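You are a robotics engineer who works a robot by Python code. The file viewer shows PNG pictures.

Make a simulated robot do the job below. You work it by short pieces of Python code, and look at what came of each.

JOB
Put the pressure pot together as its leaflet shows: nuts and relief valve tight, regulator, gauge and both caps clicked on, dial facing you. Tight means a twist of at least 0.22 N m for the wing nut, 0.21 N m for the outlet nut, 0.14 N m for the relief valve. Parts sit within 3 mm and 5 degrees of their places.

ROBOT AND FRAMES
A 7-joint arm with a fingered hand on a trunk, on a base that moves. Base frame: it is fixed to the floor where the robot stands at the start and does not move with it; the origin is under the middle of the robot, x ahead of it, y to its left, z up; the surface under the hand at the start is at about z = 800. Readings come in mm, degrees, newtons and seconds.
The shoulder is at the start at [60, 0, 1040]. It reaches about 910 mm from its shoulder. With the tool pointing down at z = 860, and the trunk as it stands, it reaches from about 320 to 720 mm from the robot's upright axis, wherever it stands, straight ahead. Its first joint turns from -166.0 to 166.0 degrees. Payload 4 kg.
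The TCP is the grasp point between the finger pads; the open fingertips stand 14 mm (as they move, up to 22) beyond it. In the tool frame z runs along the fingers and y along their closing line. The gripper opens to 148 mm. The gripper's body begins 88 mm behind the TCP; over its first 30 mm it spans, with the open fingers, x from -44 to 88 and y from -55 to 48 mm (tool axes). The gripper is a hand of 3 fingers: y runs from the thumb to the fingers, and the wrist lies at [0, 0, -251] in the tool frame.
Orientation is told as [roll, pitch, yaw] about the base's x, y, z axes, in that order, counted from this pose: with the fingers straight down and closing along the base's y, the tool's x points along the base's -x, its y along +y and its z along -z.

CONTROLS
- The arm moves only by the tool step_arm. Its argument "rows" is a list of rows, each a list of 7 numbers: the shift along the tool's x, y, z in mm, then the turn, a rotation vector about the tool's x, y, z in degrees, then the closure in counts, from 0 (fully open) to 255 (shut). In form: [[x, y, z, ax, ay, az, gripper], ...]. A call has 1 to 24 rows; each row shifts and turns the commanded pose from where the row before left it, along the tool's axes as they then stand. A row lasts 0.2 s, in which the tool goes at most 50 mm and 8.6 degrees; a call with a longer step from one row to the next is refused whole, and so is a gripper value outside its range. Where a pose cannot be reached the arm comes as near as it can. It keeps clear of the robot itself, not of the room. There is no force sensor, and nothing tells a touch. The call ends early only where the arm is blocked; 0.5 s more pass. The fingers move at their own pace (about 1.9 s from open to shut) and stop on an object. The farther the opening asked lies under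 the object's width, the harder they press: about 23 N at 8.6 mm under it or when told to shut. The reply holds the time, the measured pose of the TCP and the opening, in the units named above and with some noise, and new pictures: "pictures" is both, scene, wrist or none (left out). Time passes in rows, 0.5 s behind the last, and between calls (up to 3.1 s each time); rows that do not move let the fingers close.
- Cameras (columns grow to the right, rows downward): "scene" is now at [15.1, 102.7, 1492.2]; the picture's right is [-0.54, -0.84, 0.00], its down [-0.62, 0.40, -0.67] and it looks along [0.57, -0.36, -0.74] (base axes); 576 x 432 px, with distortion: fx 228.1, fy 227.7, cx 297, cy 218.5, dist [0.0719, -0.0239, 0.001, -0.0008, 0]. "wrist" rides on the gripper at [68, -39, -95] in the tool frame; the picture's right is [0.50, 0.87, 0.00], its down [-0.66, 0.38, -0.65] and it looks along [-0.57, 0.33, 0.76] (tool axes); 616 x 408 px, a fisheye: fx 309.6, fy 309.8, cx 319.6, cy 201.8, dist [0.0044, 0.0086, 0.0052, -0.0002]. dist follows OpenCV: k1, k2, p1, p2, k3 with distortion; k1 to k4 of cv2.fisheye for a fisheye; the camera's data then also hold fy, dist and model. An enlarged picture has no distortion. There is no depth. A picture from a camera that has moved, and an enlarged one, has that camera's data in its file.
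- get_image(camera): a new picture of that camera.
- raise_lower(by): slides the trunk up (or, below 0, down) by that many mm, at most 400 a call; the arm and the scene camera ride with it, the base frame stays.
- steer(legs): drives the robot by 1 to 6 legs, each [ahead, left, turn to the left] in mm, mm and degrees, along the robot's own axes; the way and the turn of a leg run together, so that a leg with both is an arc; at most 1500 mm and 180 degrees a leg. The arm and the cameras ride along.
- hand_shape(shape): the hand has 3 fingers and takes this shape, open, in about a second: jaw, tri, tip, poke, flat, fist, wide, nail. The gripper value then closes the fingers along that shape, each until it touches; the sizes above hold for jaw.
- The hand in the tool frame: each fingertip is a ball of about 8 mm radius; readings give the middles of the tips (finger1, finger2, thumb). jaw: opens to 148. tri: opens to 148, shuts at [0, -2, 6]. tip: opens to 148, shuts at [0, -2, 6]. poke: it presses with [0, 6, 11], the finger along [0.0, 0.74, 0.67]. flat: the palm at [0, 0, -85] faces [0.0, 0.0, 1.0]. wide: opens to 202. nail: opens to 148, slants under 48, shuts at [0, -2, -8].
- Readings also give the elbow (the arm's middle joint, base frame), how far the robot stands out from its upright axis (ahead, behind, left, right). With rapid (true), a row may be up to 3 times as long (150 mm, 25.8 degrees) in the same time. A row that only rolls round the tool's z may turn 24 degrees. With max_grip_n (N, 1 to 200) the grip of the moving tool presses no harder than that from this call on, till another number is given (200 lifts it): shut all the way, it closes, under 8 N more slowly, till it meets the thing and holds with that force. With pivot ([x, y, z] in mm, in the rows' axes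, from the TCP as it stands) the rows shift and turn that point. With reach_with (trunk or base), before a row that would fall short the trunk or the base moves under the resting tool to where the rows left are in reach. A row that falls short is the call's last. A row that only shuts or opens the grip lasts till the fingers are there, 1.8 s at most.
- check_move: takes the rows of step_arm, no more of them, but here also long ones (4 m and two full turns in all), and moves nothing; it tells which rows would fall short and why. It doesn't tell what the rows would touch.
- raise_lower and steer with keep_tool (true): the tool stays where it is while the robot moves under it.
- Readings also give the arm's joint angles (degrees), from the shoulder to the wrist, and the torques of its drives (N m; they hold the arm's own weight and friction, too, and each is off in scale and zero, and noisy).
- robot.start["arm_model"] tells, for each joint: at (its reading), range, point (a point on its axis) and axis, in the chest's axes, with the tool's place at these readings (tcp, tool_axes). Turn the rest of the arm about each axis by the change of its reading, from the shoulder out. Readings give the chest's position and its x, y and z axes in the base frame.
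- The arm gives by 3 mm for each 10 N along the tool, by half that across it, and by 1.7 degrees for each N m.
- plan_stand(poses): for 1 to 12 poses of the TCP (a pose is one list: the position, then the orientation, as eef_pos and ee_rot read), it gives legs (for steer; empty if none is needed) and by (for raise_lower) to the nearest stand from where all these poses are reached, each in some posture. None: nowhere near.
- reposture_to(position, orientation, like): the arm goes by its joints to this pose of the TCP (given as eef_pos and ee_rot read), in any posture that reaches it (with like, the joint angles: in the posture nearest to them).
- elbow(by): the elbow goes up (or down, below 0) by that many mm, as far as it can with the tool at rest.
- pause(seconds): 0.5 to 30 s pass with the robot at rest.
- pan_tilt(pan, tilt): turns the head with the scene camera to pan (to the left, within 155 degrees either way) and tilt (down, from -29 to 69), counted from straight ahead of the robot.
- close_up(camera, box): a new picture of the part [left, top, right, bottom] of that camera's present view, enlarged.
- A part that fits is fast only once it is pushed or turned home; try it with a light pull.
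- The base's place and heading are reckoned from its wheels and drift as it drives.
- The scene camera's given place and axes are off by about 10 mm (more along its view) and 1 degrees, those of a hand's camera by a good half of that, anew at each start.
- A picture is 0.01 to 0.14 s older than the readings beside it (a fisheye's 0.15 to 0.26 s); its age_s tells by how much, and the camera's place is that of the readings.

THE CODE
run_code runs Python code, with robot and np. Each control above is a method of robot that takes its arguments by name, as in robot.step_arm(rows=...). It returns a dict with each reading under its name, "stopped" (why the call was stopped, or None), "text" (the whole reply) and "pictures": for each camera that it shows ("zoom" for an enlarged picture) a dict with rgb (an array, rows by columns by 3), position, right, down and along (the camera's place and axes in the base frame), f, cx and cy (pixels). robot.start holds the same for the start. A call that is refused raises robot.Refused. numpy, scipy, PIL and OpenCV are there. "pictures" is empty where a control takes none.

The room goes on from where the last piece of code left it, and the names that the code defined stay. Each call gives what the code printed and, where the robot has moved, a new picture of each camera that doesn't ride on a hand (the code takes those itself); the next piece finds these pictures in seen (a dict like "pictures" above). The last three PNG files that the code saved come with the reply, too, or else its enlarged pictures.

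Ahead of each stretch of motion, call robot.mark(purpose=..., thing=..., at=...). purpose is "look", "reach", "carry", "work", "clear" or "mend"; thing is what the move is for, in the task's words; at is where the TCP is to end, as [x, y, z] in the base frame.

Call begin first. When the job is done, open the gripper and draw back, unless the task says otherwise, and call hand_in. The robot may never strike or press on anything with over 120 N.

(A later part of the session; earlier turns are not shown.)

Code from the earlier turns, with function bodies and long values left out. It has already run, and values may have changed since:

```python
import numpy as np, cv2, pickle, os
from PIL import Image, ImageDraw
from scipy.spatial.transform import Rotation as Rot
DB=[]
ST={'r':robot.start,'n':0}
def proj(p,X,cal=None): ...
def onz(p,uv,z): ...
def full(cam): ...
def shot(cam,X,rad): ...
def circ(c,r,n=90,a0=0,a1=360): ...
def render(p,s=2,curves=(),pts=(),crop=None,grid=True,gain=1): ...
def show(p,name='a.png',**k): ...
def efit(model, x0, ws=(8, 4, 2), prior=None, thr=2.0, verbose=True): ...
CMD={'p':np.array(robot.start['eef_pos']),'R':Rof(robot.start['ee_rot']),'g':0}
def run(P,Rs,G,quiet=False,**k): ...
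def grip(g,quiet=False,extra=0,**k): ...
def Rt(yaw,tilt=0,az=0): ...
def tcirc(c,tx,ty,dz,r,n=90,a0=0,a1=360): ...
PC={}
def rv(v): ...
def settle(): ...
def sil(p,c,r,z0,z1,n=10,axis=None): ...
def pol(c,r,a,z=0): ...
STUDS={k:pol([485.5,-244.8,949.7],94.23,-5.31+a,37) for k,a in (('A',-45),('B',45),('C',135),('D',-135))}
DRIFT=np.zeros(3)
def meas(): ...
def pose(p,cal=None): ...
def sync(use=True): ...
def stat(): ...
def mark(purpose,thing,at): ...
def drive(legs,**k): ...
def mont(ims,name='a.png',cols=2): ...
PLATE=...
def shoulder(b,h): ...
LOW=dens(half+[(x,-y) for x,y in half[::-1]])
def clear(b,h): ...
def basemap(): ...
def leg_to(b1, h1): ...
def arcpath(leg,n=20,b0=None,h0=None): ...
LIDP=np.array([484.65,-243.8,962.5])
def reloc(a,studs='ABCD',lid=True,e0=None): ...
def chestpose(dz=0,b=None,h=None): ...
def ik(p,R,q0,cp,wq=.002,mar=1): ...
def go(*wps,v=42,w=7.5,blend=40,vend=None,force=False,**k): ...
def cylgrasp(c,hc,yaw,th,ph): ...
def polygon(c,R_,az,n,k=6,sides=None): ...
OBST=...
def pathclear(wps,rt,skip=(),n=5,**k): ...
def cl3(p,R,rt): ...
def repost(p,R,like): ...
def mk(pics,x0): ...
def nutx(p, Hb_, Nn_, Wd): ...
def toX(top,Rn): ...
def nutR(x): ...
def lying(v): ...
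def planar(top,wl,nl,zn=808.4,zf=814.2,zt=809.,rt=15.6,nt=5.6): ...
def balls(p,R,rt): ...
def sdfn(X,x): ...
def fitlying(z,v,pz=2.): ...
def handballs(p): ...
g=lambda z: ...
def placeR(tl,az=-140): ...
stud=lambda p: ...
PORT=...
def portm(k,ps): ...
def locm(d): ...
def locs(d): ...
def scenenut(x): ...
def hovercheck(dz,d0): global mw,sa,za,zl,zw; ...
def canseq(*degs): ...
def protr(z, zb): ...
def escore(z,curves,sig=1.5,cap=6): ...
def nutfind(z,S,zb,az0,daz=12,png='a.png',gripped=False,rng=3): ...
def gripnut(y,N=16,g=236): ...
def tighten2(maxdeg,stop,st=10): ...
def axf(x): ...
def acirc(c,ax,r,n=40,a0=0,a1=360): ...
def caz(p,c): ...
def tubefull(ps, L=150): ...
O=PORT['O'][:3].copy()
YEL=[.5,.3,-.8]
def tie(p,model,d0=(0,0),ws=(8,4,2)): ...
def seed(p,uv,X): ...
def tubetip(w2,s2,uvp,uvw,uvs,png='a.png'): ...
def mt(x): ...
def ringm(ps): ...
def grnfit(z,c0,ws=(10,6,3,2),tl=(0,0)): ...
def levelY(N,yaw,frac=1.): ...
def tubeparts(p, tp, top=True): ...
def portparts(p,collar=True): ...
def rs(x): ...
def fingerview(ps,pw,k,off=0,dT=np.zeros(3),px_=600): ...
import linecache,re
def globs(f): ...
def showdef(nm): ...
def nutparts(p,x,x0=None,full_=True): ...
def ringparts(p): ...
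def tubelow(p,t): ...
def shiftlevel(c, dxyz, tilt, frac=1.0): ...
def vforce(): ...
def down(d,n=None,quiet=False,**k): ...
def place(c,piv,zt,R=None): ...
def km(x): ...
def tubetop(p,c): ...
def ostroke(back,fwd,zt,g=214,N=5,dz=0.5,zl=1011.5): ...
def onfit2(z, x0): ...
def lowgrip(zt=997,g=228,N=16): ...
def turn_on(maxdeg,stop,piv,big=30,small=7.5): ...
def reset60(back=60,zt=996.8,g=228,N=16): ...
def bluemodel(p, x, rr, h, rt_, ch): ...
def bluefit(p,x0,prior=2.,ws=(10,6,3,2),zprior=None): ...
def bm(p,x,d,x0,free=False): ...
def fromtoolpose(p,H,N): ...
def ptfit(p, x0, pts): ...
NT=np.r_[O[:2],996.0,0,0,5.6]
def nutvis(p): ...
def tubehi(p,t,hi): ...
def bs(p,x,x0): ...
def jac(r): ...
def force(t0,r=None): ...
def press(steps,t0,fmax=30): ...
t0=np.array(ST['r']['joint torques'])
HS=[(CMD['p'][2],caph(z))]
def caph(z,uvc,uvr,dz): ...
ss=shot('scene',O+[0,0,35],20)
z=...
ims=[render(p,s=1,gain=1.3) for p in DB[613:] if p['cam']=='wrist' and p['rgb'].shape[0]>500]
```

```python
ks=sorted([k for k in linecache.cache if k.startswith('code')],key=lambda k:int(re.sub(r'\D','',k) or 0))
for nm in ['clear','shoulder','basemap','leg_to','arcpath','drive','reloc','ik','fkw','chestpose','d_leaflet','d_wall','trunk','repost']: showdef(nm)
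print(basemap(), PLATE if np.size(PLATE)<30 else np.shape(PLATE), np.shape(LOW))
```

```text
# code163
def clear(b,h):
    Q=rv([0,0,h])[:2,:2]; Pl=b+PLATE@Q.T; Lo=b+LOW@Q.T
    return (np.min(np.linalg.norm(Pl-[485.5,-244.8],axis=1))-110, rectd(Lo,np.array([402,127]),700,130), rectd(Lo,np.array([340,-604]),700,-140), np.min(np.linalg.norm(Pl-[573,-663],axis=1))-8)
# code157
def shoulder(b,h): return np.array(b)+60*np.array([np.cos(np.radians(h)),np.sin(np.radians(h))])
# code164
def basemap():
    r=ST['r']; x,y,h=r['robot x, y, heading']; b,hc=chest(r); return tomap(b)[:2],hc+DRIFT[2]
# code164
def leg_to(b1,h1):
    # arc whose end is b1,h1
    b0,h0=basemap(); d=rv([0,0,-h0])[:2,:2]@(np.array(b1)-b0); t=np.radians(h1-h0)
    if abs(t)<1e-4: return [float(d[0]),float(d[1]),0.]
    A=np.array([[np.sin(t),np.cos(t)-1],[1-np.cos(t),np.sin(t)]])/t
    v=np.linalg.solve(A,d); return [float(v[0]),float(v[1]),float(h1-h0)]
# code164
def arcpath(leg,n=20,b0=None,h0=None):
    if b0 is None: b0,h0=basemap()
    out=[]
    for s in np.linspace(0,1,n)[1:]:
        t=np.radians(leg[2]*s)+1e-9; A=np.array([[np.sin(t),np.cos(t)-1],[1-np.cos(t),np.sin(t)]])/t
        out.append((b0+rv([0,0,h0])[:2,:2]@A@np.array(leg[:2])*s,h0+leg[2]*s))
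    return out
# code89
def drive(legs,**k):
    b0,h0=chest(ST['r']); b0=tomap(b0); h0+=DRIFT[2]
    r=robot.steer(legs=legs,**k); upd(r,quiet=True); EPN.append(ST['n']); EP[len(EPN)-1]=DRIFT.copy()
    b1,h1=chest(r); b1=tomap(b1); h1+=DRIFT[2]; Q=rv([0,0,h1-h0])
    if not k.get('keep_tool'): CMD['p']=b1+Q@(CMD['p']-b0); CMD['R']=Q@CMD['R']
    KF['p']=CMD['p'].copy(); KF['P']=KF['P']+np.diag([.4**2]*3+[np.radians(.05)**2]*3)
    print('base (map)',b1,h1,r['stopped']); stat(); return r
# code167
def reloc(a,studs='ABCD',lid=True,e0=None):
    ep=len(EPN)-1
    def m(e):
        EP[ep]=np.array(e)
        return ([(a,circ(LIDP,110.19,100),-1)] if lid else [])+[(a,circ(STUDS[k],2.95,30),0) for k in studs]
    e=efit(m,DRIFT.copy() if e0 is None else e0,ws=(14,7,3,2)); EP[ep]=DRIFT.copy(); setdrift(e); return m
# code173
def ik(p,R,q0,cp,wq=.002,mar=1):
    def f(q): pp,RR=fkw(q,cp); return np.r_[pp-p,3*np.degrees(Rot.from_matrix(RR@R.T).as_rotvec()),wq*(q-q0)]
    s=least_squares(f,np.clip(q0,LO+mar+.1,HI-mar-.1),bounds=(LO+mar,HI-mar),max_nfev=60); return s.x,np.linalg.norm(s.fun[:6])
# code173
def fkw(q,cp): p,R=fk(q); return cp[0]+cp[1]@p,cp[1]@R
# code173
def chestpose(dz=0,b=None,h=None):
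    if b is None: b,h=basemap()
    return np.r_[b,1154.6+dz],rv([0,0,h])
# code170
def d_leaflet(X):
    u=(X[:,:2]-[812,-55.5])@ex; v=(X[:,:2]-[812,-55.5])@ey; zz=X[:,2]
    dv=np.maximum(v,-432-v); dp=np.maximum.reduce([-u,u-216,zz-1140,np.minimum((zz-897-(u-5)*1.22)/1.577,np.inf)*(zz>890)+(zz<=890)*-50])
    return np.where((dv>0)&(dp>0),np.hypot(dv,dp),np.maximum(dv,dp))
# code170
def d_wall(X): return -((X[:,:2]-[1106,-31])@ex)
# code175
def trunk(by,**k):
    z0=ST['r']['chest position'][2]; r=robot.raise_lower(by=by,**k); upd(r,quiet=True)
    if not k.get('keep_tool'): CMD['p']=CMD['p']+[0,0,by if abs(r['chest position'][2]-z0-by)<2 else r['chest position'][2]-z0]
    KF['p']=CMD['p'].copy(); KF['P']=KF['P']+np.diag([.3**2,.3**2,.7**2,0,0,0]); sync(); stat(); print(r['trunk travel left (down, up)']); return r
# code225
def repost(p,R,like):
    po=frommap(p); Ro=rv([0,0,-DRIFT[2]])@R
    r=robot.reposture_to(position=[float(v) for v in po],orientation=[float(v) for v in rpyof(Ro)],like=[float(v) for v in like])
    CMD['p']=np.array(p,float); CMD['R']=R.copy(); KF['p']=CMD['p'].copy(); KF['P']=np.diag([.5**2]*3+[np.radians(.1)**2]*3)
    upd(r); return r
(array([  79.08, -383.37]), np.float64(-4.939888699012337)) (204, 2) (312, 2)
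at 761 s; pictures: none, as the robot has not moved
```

```python
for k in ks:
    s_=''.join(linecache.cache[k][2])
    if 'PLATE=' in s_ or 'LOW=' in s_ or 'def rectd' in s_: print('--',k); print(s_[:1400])
im=np.full((900,900,3),255,np.uint8); T_=lambda P:np.c_[450-(np.array(P)[:,1]+400)*.7,700-(np.array(P)[:,0])*.6*.7/.6].astype(np.int32)
for b_,h_,col in [((79,-383),-4.9,(0,0,255)),((158,-394),-10,(0,160,0)),((183,-397),-44,(255,0,0))]:
    Q=rv([0,0,h_])[:2,:2]
    for S_ in (PLATE,LOW):
        for q in T_(b_+S_@Q.T): cv2.circle(im,tuple(map(int,q)),1,col,-1)
    print(b_,h_,np.round(clear(np.array(b_),h_),1))
for c_,r_ in [((485.5,-244.8),110),((949,-681.6),12),((942.6,-587.4),18),((736.8,-309.3),15),((577.7,-502.4),21),((402,127),8),((340,-604),8),((574.8,-666),13)]: cv2.circle(im,tuple(map(int,T_([c_])[0])),int(r_*.7),(0,0,0),1)
Image.fromarray(im).save('a.png')
cand=[]
for p in DB:
    if p['rgb'].shape[:2] in ((432,576),(616,616)):
        try: uv=proj(p,[949,-681.6,818])[0]; o_,_=pose(p)
        except Exception: continue
        sc=p['f']/np.linalg.norm(o_-[949,-681.6,818])
        if 20<uv[0]<p['rgb'].shape[1]-20 and 20<uv[1]<p['rgb'].shape[0]-20 and sc>.7 and (np.array([949,-681.6,818])-o_)@pose(p)[1][:,2]>0: cand.append((round(sc,2),p['id'],uv))
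cand.sort(key=lambda c:-c[0]); print([(c[0],c[1]) for c in cand])
ims=[]
for sc,i,uv in cand[:8]:
    h_=int(45*sc); ims.append(cv2.resize(render(DB[i],s=440/(2*h_),crop=[uv[0]-h_,uv[1]-h_,uv[0]+h_,uv[1]+h_],grid=False),(440,440)))
if ims: mont(ims,'b.png',4)
```

```text
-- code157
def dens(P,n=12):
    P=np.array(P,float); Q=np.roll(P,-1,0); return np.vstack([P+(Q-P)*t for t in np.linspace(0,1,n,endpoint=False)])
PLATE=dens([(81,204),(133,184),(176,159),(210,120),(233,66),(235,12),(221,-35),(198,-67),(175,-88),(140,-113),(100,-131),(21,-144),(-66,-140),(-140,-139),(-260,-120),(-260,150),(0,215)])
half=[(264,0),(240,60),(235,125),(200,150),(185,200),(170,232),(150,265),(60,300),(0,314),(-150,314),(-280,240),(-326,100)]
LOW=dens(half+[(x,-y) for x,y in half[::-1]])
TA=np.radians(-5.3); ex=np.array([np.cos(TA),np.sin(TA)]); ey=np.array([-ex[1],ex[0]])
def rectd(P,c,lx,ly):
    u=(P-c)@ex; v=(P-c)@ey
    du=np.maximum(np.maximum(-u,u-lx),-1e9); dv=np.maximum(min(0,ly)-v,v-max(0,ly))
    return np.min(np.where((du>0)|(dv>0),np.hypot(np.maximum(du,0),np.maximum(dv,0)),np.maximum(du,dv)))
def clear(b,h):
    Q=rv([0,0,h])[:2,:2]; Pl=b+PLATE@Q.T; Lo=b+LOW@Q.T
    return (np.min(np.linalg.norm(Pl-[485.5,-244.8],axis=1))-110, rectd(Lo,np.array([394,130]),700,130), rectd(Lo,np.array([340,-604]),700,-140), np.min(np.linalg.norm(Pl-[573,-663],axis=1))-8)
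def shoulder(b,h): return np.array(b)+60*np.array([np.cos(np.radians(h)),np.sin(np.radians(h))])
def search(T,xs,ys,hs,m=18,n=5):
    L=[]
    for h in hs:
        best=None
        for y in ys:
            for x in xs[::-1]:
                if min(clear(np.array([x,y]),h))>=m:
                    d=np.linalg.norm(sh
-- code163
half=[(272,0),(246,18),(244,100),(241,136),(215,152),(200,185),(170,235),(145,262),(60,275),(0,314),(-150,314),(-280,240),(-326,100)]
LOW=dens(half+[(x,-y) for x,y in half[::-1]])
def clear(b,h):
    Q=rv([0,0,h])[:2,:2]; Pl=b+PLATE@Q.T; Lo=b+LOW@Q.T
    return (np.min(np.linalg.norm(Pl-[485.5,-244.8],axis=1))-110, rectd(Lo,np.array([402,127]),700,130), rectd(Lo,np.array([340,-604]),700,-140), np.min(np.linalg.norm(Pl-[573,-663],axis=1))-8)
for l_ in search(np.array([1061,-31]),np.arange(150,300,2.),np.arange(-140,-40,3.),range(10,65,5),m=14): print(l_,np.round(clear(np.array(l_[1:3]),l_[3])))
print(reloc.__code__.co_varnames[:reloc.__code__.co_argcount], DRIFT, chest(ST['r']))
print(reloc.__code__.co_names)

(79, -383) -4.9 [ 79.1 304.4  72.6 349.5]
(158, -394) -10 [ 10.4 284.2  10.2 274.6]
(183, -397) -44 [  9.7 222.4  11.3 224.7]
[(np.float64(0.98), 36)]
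at 761 s; pictures: a.png, b.png
```

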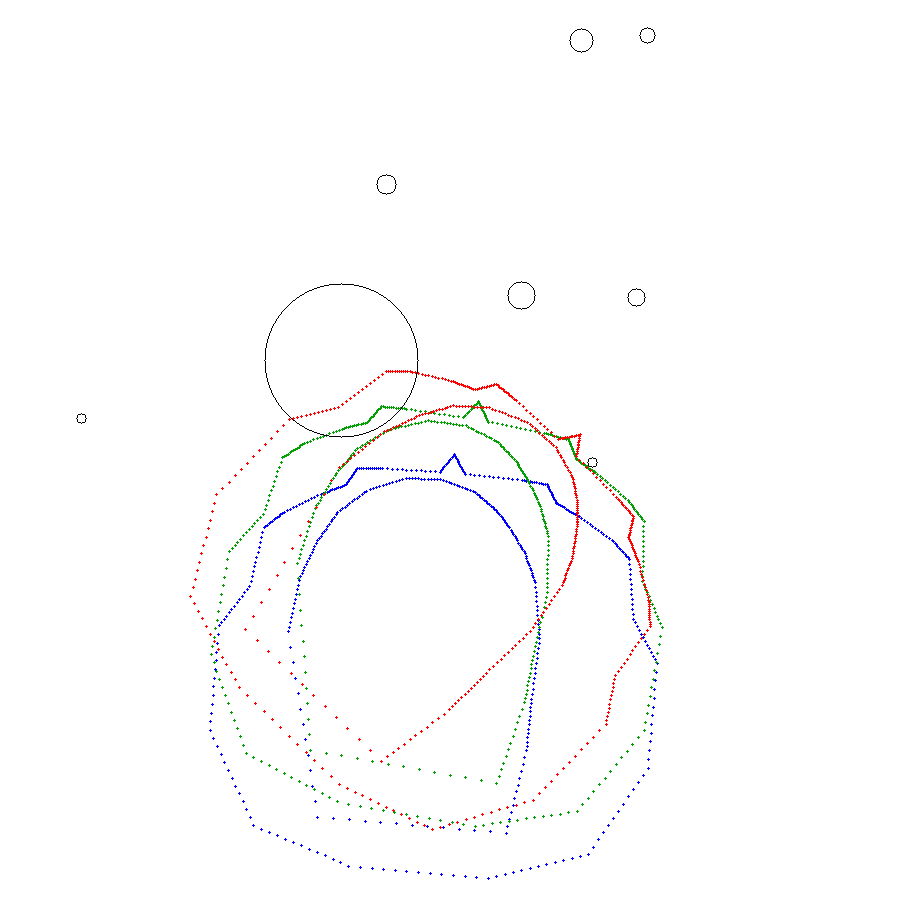

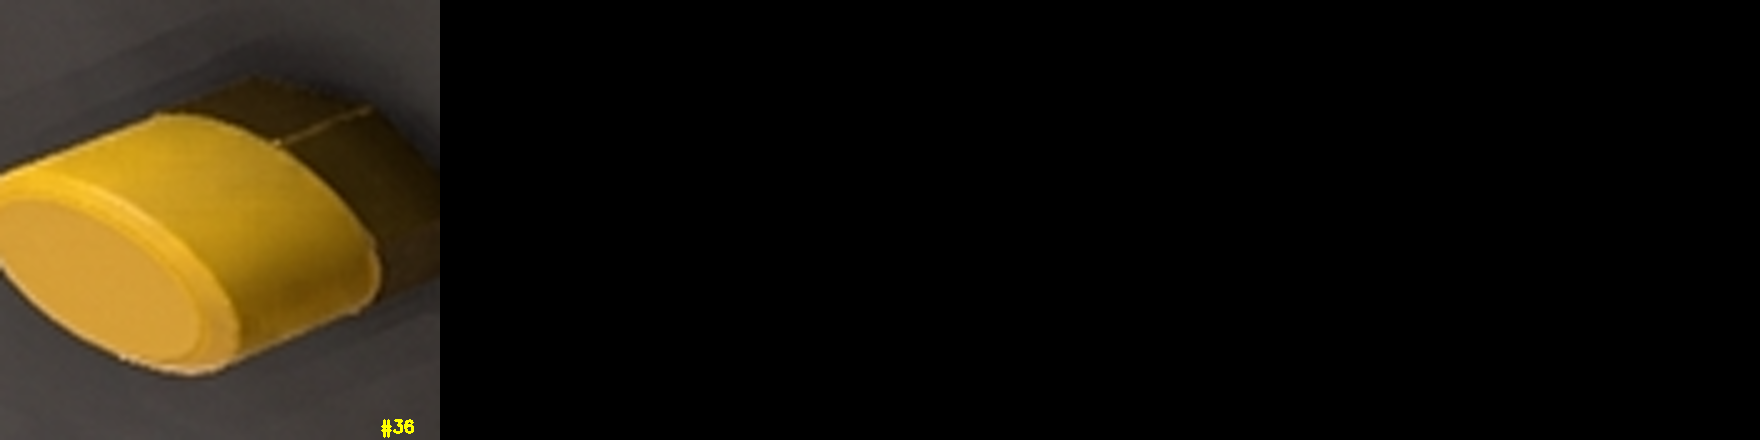

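```python
def findpics(X,minsc=1.5,n=6,rad=35):
    X=np.array(X,float); cand=[]
    for p in DB:
        try: o_,R_=pose(p); uv=proj(p,X)[0]
        except Exception: continue
        sc=p['f']/np.linalg.norm(o_-X); H_,W_=p['rgb'].shape[:2]
        if (X-o_)@R_[:,2]>0 and 10<uv[0]<W_-10 and 10<uv[1]<H_-10 and sc>minsc: cand.append((float(sc),p['id'],uv))
    cand.sort(key=lambda c:-c[0]); print([(round(c[0],1),c[1]) for c in cand[:14]]); ims=[]
    for sc,i,uv in cand[:n]:
        h_=int(rad*sc); im=render(DB[i],s=300/(2*h_),crop=[uv[0]-h_,uv[1]-h_,uv[0]+h_,uv[1]+h_],grid=False); o=np.zeros((300,300,3),np.uint8); o[:im.shape[0],:im.shape[1]]=im[:300,:300]; ims.append(o)
    return ims+[np.zeros((300,300,3),np.uint8)]*(n-len(ims))
ims=findpics([949,-681.6,818],.5)+findpics([942.6,-587.4,816],.5)+findpics([736.8,-309.3,825],1,rad=45)+findpics([587,-503,845],1,rad=55)
mont(ims,'a.png',6)
```

```text
[(1.9, 319), (1.8, 310), (1.7, 368), (1.5, 389), (1.4, 26), (1.0, 36), (0.8, 375), (0.7, 8), (0.6, 156), (0.6, 158), (0.6, 160), (0.6, 474), (0.6, 479), (0.6, 175)]
[(3.2, 376), (2.7, 387), (2.6, 383), (2.6, 385), (2.4, 379), (2.2, 372), (2.2, 370), (2.1, 377), (2.0, 319), (1.9, 310), (1.7, 368), (1.5, 40), (1.5, 389), (1.4, 26)]
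[(3.5, 298), (3.5, 306), (3.1, 142), (2.8, 138), (2.7, 75), (2.6, 336), (2.6, 340), (1.3, 364), (1.3, 522), (1.3, 527), (1.3, 31), (1.3, 28), (1.3, 178), (1.3, 126)]
[(6.2, 133), (3.0, 294), (2.5, 567), (2.5, 150), (2.4, 497), (2.4, 147), (2.4, 129), (2.4, 132), (2.4, 501), (2.4, 569), (2.4, 573), (2.4, 577), (2.4, 581), (2.3, 145)]
at 761 s; pictures: a.png
```

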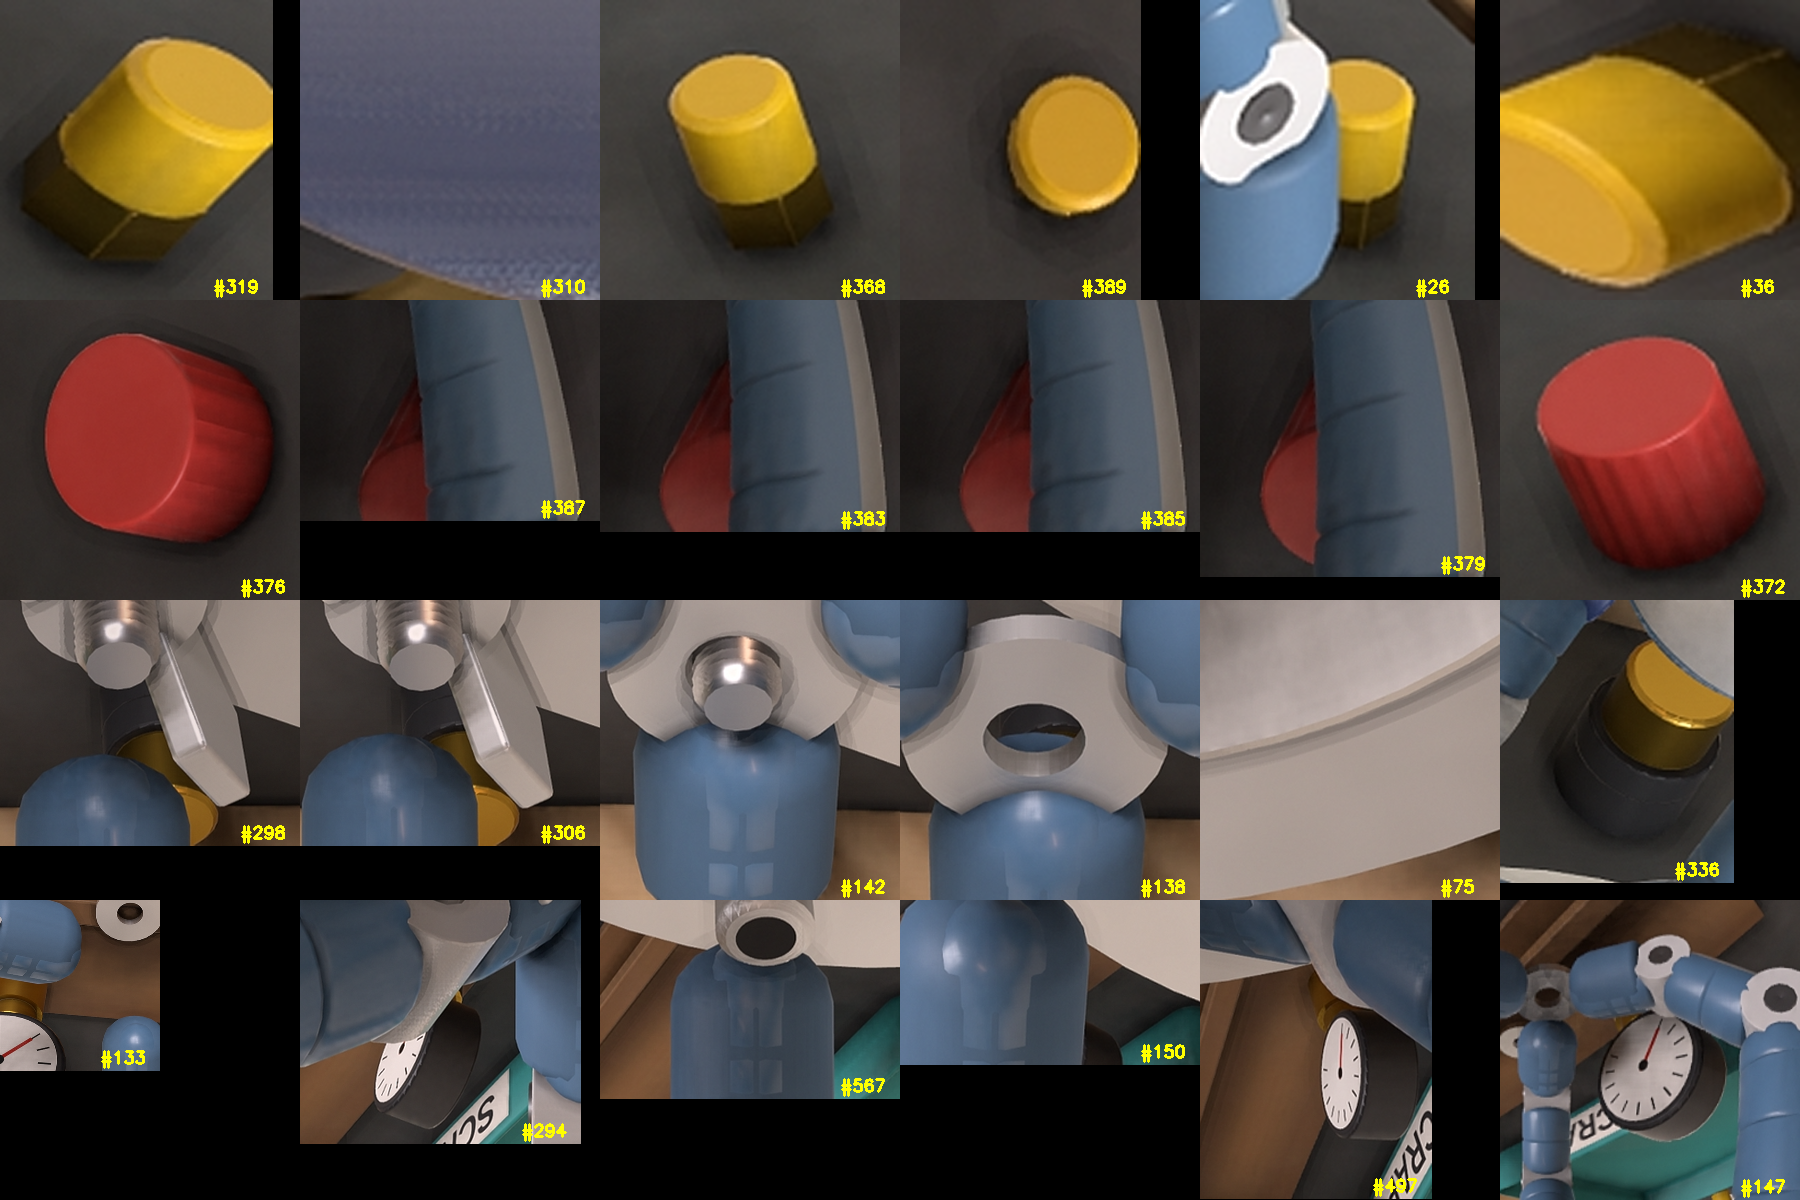

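```python
def valvemodel(p,x,d,x0=None,hexs=True):
    # x: bottom centre xyz, tilt x,y, corner azimuth; d: r, h, top r, chamfer foot, hex height, hex R
    rr,h,rt_,hc,hh,RH=d; x0=x if x0 is None else x0; a=caz(p,x0); Q=rv([x[3],x[4],0]); f=lambda P:x[:3]+P@Q.T
    T=lambda dz,r,n,a0,a1:tcirc(x[:3],x[3],x[4],dz,r,n,a+a0,a+a1)
    out=[(p,T(h,rt_,36,-110,110),0),(p,T(hc,rr,30,100,260),0,YEL),(p,T(hh,rr,24,-65,65),0,YEL)]+[(p,s_,0,YEL) for s_ in sil(p,x[:3],rr,hh+2,hc-1,10,Q@[0,0,1.])]
    if hexs:
        sd=[k for k in range(6) if abs((x0[5]+30+60*k-a+180)%360-180)<65]
        out+=[(p,f(c_),0,YEL) for c_ in polygon([0,0,0],RH,x[5],6,k=10,sides=sd)]
    return out
p1,p2=DB[319],DB[368]
best=None
for az in (0,15,30,45):
    def m(t): return valvemodel(p1,np.r_[t[:2],800.4,0,0,t[4]],t[5:],np.r_[949,-681.6,800,0,0,az])+valvemodel(p2,np.r_[t[2:4],800.4,0,0,t[4]],t[5:],np.r_[949,-681.6,800,0,0,az])
    t=efit(m,np.r_[949,-681.6,949,-681.6,az,12.5,38,10.5,36,15,13.5],ws=(10,6,3,2),thr=.5); sc=sum(escore(q[0],[q[1]]) for q in m(t))
    if best is None or sc>best[0]: best=(sc,t,[q for q in m(t)])
t=best[1]; VD=t[5:]; print(t)
ims=[]
for p_ in (p1,p2):
    uv=proj(p_,[949,-681.6,818])[0]; ims.append(render(p_,s=5,crop=[uv[0]-70,uv[1]-70,uv[0]+70,uv[1]+70],curves=[q[1] for q in best[2] if q[0] is p_],gain=1.4))
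mont(ims,'a.png')
```

```text
fit [ 949.08 -681.15  949.27 -681.64  -17.3    12.33   34.11   12.52   34.38   14.18   12.53] n 249 of 270 med 0.18 px in 0.94
fit [ 949.62 -681.61  949.91 -681.95   43.23   12.34   33.58   12.54   33.85   13.61   13.29] n 239 of 260 med 0.18 px in 0.97
fit [ 949.66 -681.63  949.94 -681.96   43.27   12.34   33.55   12.54   33.81   13.59   13.32] n 239 of 260 med 0.18 px in 0.96
fit [ 949.76 -681.69  950.1  -682.05   42.91   12.34   35.66   11.69   33.66   13.47   13.44] n 211 of 260 med 0.20 px in 0.89
[ 949.08 -681.15  949.27 -681.64  -17.3    12.33   34.11   12.52   34.38   14.18   12.53]
at 761 s; pictures: a.png
```

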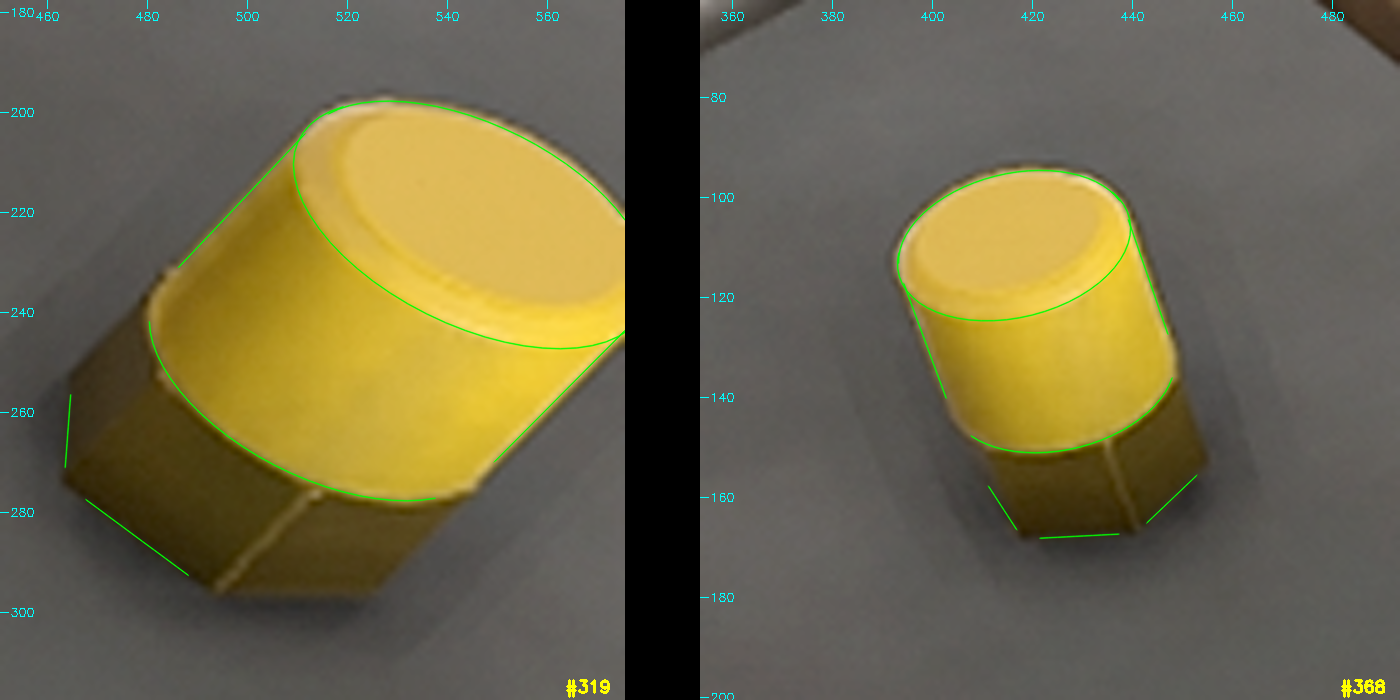

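```python
VD=np.array([12.4,36,10.4,34,14,13.3]); VB=np.array([949.5,-681.6,800.4]); V=np.array(PORT['V']) if 'V' in PORT else None; print(PORT)
res=[]
for h in range(-70,11,8):
    best=None
    for y in np.arange(-430,-370,3.):
        for x in np.arange(220,120,-2.):
            b=np.array([x,y])
            if min(clear(b,h))>=11:
                d=np.linalg.norm(shoulder(b,h)-VB[:2])
                if best is None or d<best[0]: best=(d,x,y)
                break
    if best:
        b=np.array(best[1:]); l=leg_to(b,h); pc=np.min([clear(b_,h_) for b_,h_ in arcpath(l)],0)
        res.append((h,b)); print(h,np.round(best,0),'V dist',round(np.linalg.norm(shoulder(b,h)-V[:2])),'path clear',np.round(pc))
q0=np.array(ST['r']['joint angles'])
def minlean(b,h,c,hc,thumb_near=True):
    cp=chestpose(-47.5,b,h); sh=shoulder(b,h); az=np.degrees(np.arctan2(c[1]-sh[1],c[0]-sh[0])); yaw=az+180+90 if thumb_near else az+90
    for th in range(10,45):
        p,R=cylgrasp(c,hc,yaw,th,az); q,e=ik(p,R,np.array([-30,80,-20,20,20,50,0 if thumb_near else 160.]),cp,mar=4)
        if e<.5: return th,np.round(q),round(az)
for h,b in res[1::2]: print(h,b,minlean(b,h,VB,24),minlean(b,h,np.array([942.6,-587.4,800.4]),20))
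```

```text
{'G': array([ 542.22, -249.18,  978.61,    5.93,    5.95]), 'R': array([ 489.44, -191.88,  978.41,    5.94,    5.97]), 'V': array([ 429.88, -238.59,  974.33,    3.91,    4.98]), 'O': array([ 479.64, -295.63,  980.65,    9.46,    9.42,    5.49]), 'K': array([ 486.28, -243.59,  998.93,   10.06,   12.94])}
-70 [ 782.  184. -388.] V dist 305 path clear [ 11. 191.  12. 228.]
-62 [ 774.  184. -394.] V dist 301 path clear [ 12. 210.   7. 224.]
-54 [ 780.  166. -412.] V dist 319 path clear [ 38. 238.   2. 230.]
-46 [ 764.  182. -400.] V dist 290 path clear [ 13. 224.  11. 222.]
-38 [ 767.  176. -397.] V dist 284 path clear [ 14. 238.  12. 234.]
-30 [ 775.  168. -391.] V dist 278 path clear [ 12. 252.  12. 248.]
-22 [ 787.  156. -385.] V dist 276 path clear [ 12. 255.  11. 270.]
-14 [ 782.  158. -394.] V dist 273 path clear [ 12. 274.  13. 269.]
-6 [ 791.  152. -391.] V dist 270 path clear [ 12. 284.  12. 287.]
2 [ 803.  148. -376.] V dist 260 path clear [ 11. 264.  12. 311.]
10 [ 819.  136. -373.] V dist 266 path clear [ 23. 275.  12. 334.]
-62 [ 184. -394.] (26, array([-47.,  86., -17.,  18.,  19.,  51.,  -3.]), -18) (19, array([-54.,  83., -16.,  22.,  18.,  56.,  -4.]), -11)
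-46 [ 182. -400.] (24, array([-31.,  84., -18.,  23.,  20.,  51.,  -5.]), -18) (16, array([-37.,  86., -18.,  16.,  19.,  63.,  -3.]), -11)
-30 [ 168. -391.] (26, array([-12.,  89., -20.,  13.,  22.,  53.,  -3.]), -20) (18, array([-20.,  86., -19.,  16.,  21.,  60.,  -3.]), -13)
-14 [ 158. -394.] (28, array([  4.,  89., -22.,  13.,  24.,  51.,  -3.]), -20) (20, array([ -4.,  84., -20.,  22.,  22.,  56.,  -5.]), -14)
2 [ 148. -376.] (34, array([ 21.,  87., -21.,  19.,  25.,  41.,  -5.]), -23) (24, array([ 15.,  86., -21.,  20.,  24.,  52.,  -5.]), -16)
at 761 s; pictures: none, as the robot has not moved
```

```python
V=np.array(PORT['V'][:3]); RP=np.array(PORT['R'][:3]); GP=np.array(PORT['G'][:3])
def longrows(poses,g=200):
    p,R=CMD['p'],CMD['R']; rows=[]
    for p1,R1 in poses:
        rows.append([*map(float,(np.array(p1)-p)@R),*map(float,np.degrees(Rot.from_matrix(R.T@R1).as_rotvec())),g]); p,R=np.array(p1),R1
    return rows
def chk_at(b,h,poses):
    b0,h0=basemap(); Q=rv([0,0,h0-h]); f=lambda p:np.r_[b0,0]+Q@(np.array(p)-np.r_[b,0])
    return robot.check_move(rows=longrows([(f(p),Q@R) for p,R in poses]))['text']
for b,h in [((182,-399),-44),((168,-391),-30),((158,-394),-14)]:
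    b=np.array(b,float); y0=250+h+5
    pv,Rv=cylgrasp(VB,24,250,{-44:25,-30:27,-14:29}[h],-19)
    print('==',h)
    base_=[([600,-450,1060],Rt(y0)),(pv+[-40,14,60],Rv),(pv,Rv),(pv+[-40,14,60],Rv),([600,-400,1080],Rt(250,25,-30))]
    Rpl=Rt(230,25,-40); ppl=V+[0,0,20]
    print(chk_at(b,h,base_+[(ppl+[0,0,50],Rpl),(ppl,Rpl),(V+[0,0,28],Rt(230)),(V+[0,0,28],Rt(330)),(V+[0,0,28],Rt(430)),(V+[0,0,28],Rt(330)),(V+[0,0,28],Rt(230)),(V+[0,0,28],Rt(120))])[:900])
```

```text
== -44
would fall short: row 7, 13 (row 7: the arm would meet the robot's body; short by 51.0 mm and 0.0 degrees; another posture of the arm reaches the last pose; with reach_with the robot looks for a place from which the rows are in reach)
fingertips at the last pose, as now bent (base frame): [[181.0, -113.0, 998.0], [159.0, -104.0, 997.0], [177.0, -92.0, 998.0]]
== -30
every row is in reach
fingertips at the last pose, as now bent (base frame): [[259.0, -147.0, 998.0], [240.0, -133.0, 997.0], [260.0, -126.0, 998.0]]
== -14
every row is in reach
fingertips at the last pose, as now bent (base frame): [[326.0, -201.0, 998.0], [312.0, -183.0, 997.0], [333.0, -181.0, 998.0]]
at 761 s; pictures: scene
```

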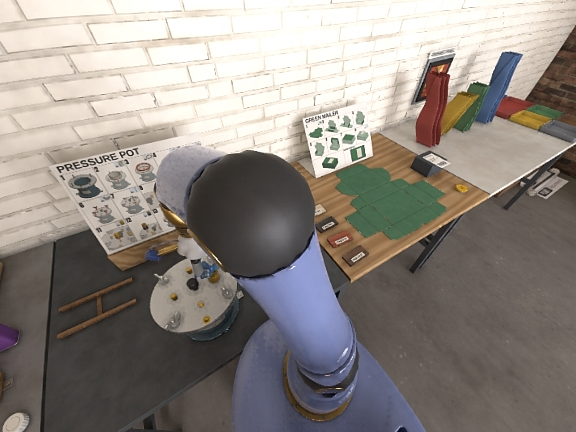

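```python
mark('clear','blue cap',[653,-345,1075])
p0=CMD['p'].copy(); Rc=CMD['R'].copy()
run([p0+[0,0,-2]]*2,[Rc]*2,[244,196],quiet=True); grip(196,quiet=True); settle()
z=shot('wrist',O+[0,0,30],30); show(z,'a.png',s=1.3,gain=1.3)
OBST['tube']=(O[:2],8.5,996,1025); OBST.pop('blue'); OBST.pop('washD',None); OBST['wnD']=(STUDS['D'][:2],21,963,989.5); OBST['relief']=(VB[:2],13,800,837)
wps=[(p0+[0,0,36],Rc,190),([560,-320,1080],Rt(255,5,5),180),([653,-345,1075],Rt(275,12,5),170)]
print(pathclear(wps,None,blend=30)); go(*wps,blend=30,quiet=True); sync()
s_=shot('scene',O+[0,0,20],60); show(s_,'b.png',s=1.5)
B4=np.array([165.,-391]); l=leg_to(B4,-30); print(l,np.round(np.min([clear(b_,h_) for b_,h_ in arcpath(l)],0),1))
```

```text
9 [(12.1, 'tube'), (33.1, 'onut'), (39.1, 'knob'), (49.2, 'O'), (49.2, 'wnA')]
[(12.1, 'tube'), (33.1, 'onut'), (39.1, 'knob'), (49.2, 'O'), (49.2, 'wnA')]
[84.92154978974405, 18.977664560612755, -25.060111300987664] [ 14.9 253.1  14.4 250. ]
at 765 s; pictures: scene, a.png, b.png
```

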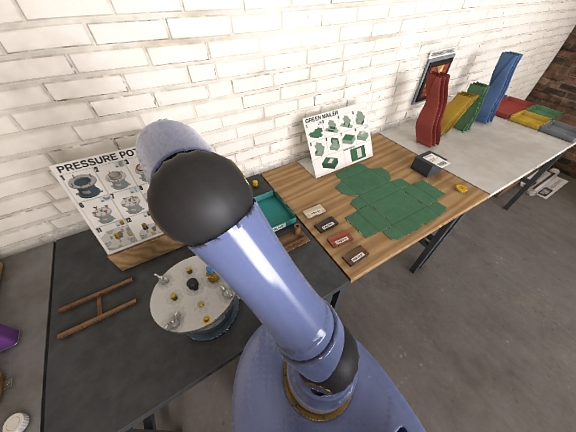

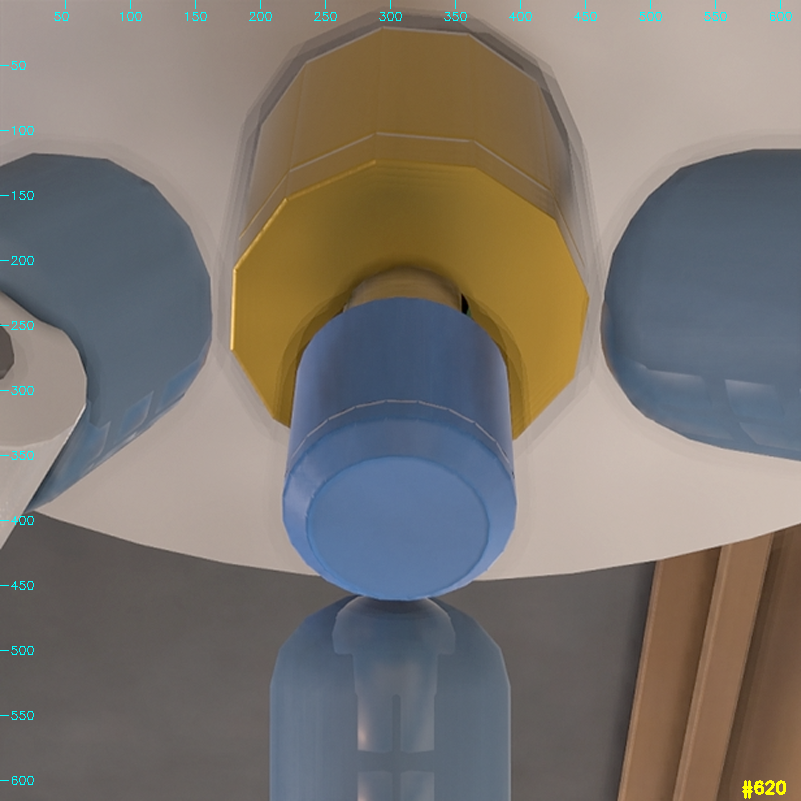

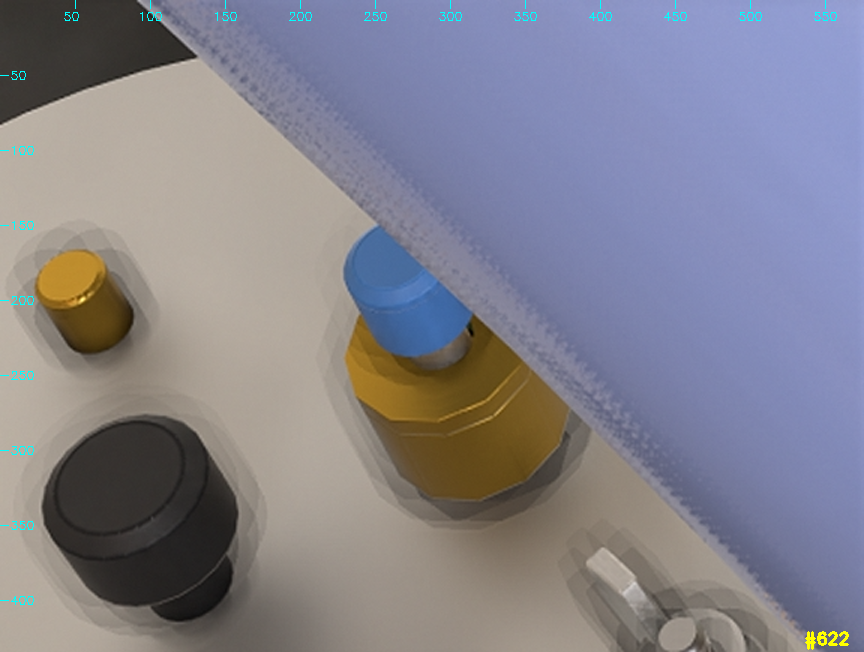

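```python
mark('reach','relief valve',[700,-600,1075])
r=drive([[float(v) for v in l]])
a=full('scene'); show(a,'a.png',s=2)
a2=shot('scene',[486,-245,965],150); show(a2,'b.png',s=2.2,curves=[circ(LIDP,110.19)]+[circ(STUDS[k],3) for k in 'ABCD'])
```

```text
base (map) [ 164.96 -390.82    0.  ] -29.969179241104744 None
t 767.1 pos [ 700.93 -598.16 1073.6 ] rot [  12.1     0.   -109.94] err [-0.4   0.58 -1.2 ] [-0.05 -0.08  0.1 ] gap 48.2 g 170 
  q [-39.5, 24.4, -39.4, 92.2, 19.5, 57.6, -14.6] tq [0.02, -12.37, -2.33, -6.68, -0.01, -0.12, 0.01] 
  tips [[27.4, 16.0, 5.7], [-27.4, 15.7, 6.4], [0.3, -30.8, 6.6]] chest [164.6, -390.0, 1106.5]
at 767 s; pictures: scene, a.png, b.png
```

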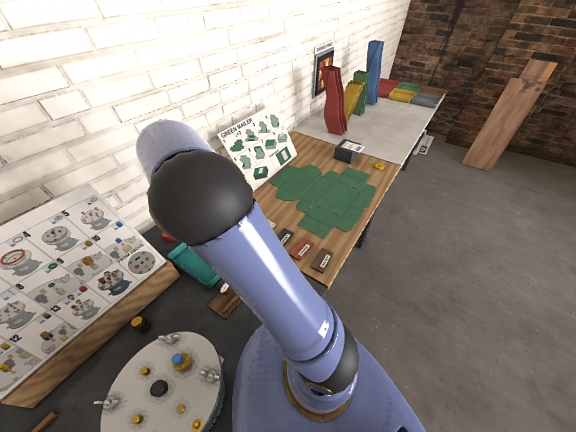

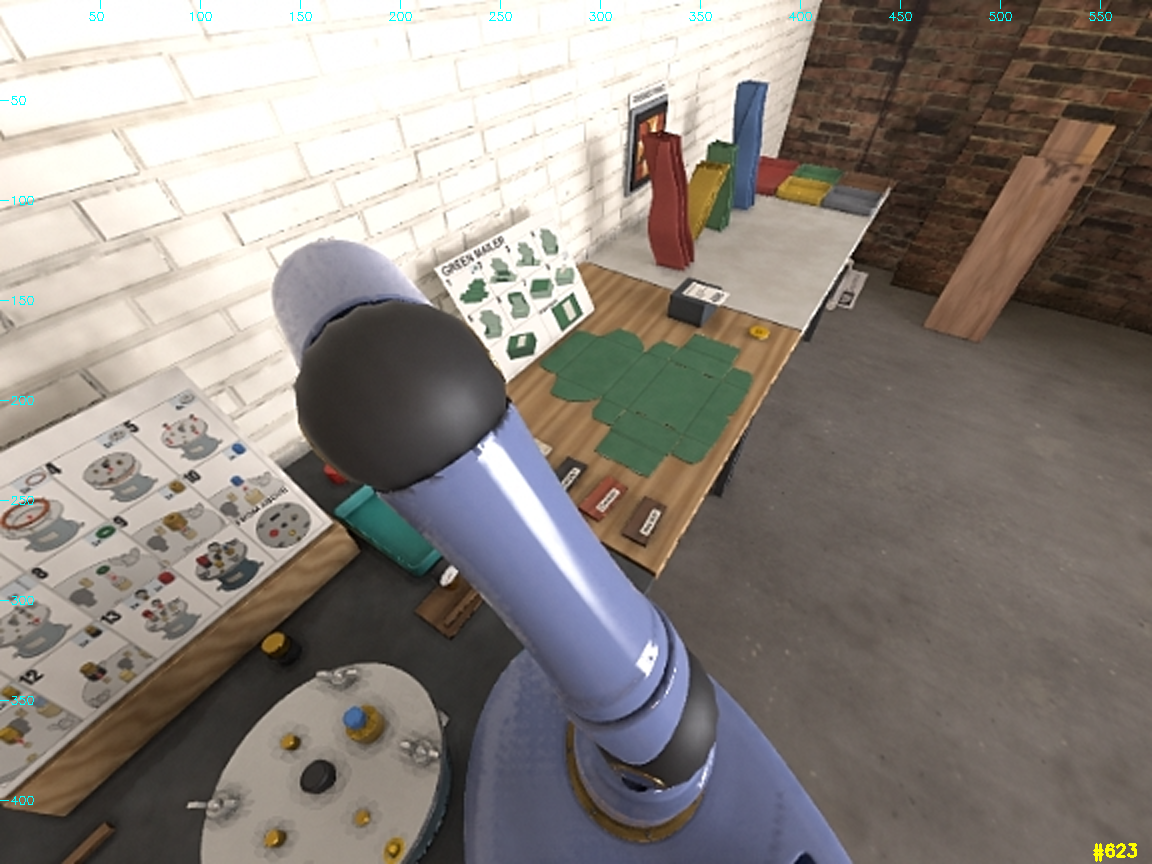

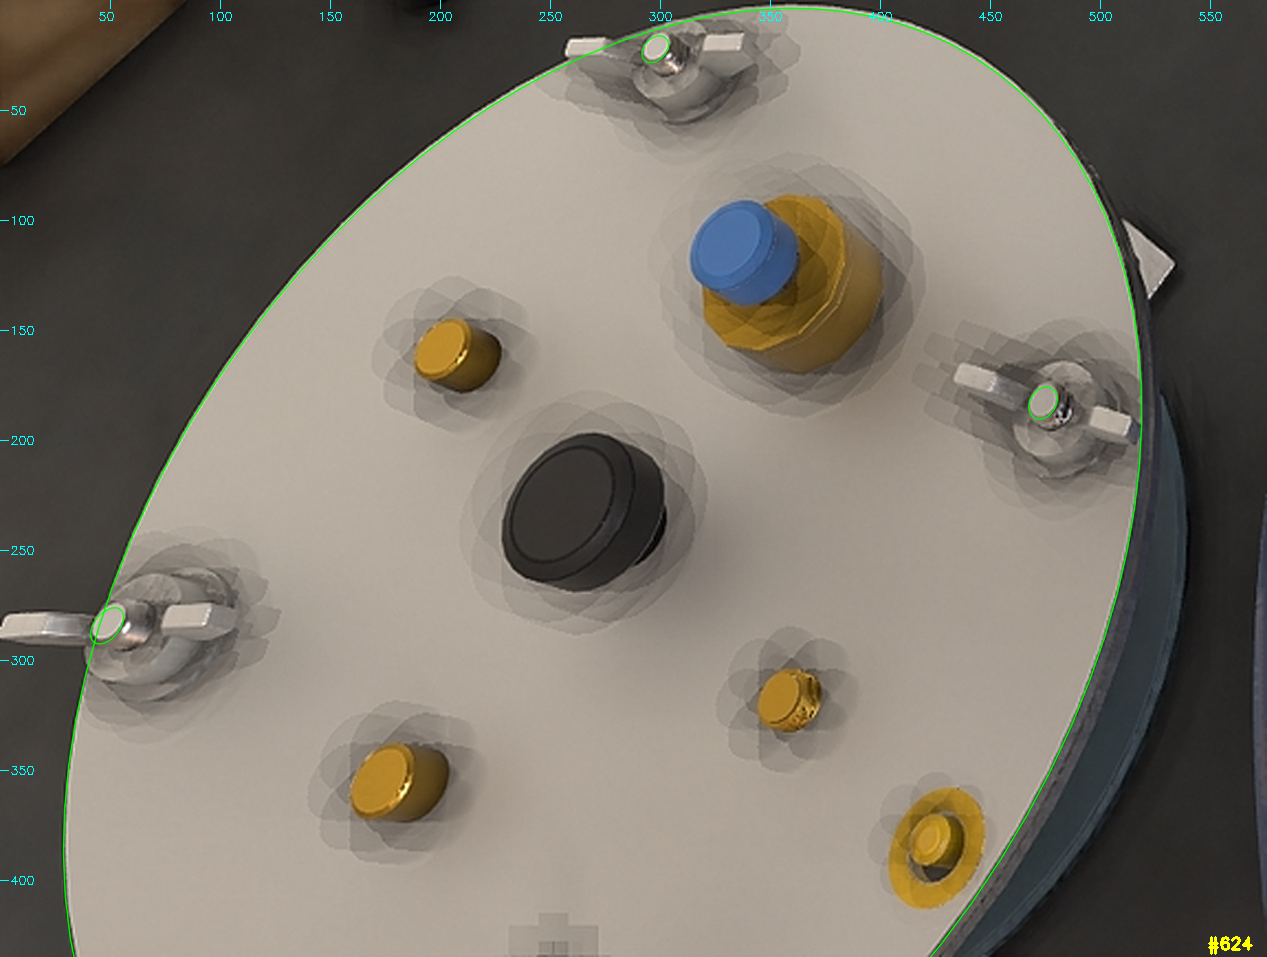

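```python
print(DRIFT); reloc(a2,studs='ABD',lid=False); print(DRIFT); stat()
sh=shoulder(*basemap()); azv=np.degrees(np.arctan2(VB[1]-sh[1],VB[0]-sh[0])); print(azv)
for th in (25,26,27,28):
    pv,Rv=cylgrasp(VB,23.5,azv+270,th,azv); print(th,robot.check_move(rows=longrows([(pv+[-60,20,80],Rv),(pv,Rv)]))['text'].split('\n')[0][:150])
OBST['tray']=([800,-640],60,800,831); 
s_=shot('scene',[736.8,-309.3,825],40); show(s_,'a.png',s=1.5,gain=1.4)
```

```text
[-1.07  2.33  0.56]
fit [-1.4   2.88  0.64] n 90 of 90 med 0.10 px in 0.96
[-1.4   2.88  0.64]
t 767.1 pos [ 701.06 -597.33 1073.6 ] rot [  12.1     0.   -109.86] err [-0.4   0.58 -1.2 ] [-0.05 -0.08  0.1 ] gap 48.2 g 170 
  q [-39.5, 24.4, -39.4, 92.2, 19.5, 57.6, -14.6] tq [0.02, -12.37, -2.33, -6.68, -0.01, -0.12, 0.01] 
  tips [[27.4, 16.0, 5.7], [-27.4, 15.7, 6.4], [0.3, -30.8, 6.6]] chest [164.6, -390.0, 1106.5] 
-19.607992431972313
25 would fall short: row 2 (row 2: the arm is stretched; short by 9.0 mm and 0.0 degrees; no clear posture reaches the last pose from here; it does with 
26 every row is in reach
27 every row is in reach
28 every row is in reach
at 767 s; pictures: scene, a.png
```

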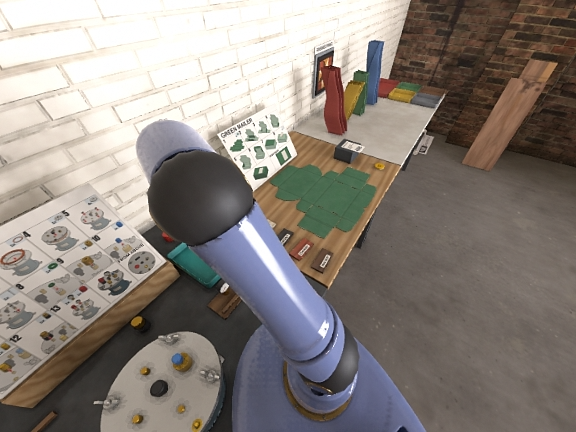

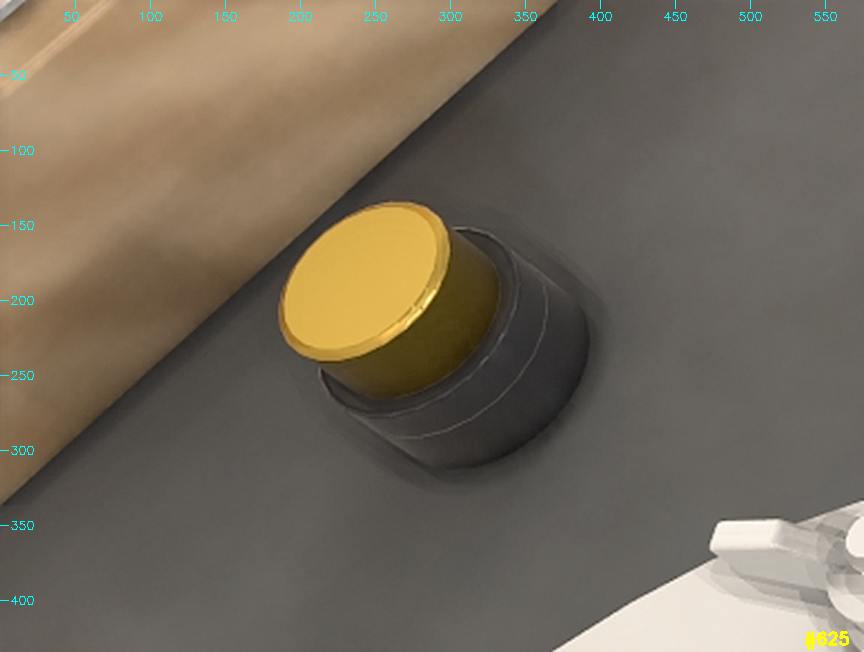

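```python
REGS=DB[625]
pv,Rv=cylgrasp(VB,23.5,azv+270,27,azv); hov=pv-Rv[:,2]*42
wps=[(hov-Rv[:,2]*60+[-10,4,10],Rv,170),(hov,Rv,170)]
print(pathclear(wps+[(pv,Rv,170)],None,skip=('relief',),blend=40))
mark('reach','relief valve',pv)
go(*wps,blend=40,v=36,vend=5); settle(); sync()
z=shot('wrist',VB+[0,0,18],36)
x0=np.r_[VB,0,0,43.]
xv=efit(lambda t:valvemodel(z,np.r_[t[:3],0,0,t[3]],VD,x0),np.r_[VB,43],ws=(20,10,6,3,2),thr=.6,prior=lambda t:[(t[2]-800.4)/.3])
show(z,'a.png',s=1.5,gain=1.4,curves=[k[1] for k in valvemodel(z,np.r_[xv[:3],0,0,xv[3]],VD,x0)])
```

```text
11 [(0.8, 'table'), (14.7, 'tray'), (41.2, 'red'), (45.8, 'leaflet'), (59.6, 'wall')]
[(0.8, 'table'), (14.7, 'tray'), (41.2, 'red'), (45.8, 'leaflet'), (59.6, 'wall')]
t 770.3 pos [ 929.32 -672.69  866.6 ] rot [  27.      0.1  -109.66] err [ 0.34  1.6  -0.07] [ 0.09 -0.03 -0.05] gap 48.1 g 170 
  q [-19.3, 72.9, -26.3, 41.8, 33.2, 42.8, -12.9] tq [0.17, -21.97, -2.45, -6.61, 0.01, -0.36, 0.01] 
  tips [[27.4, 16.0, 5.7], [-27.4, 15.7, 6.4], [0.3, -30.8, 6.6]] chest [164.2, -389.8, 1106.5] 
fit [ 949.37 -683.06  801.55   43.54] n 110 of 140 med 0.55 px in 0.59
at 771 s; pictures: scene, a.png
```

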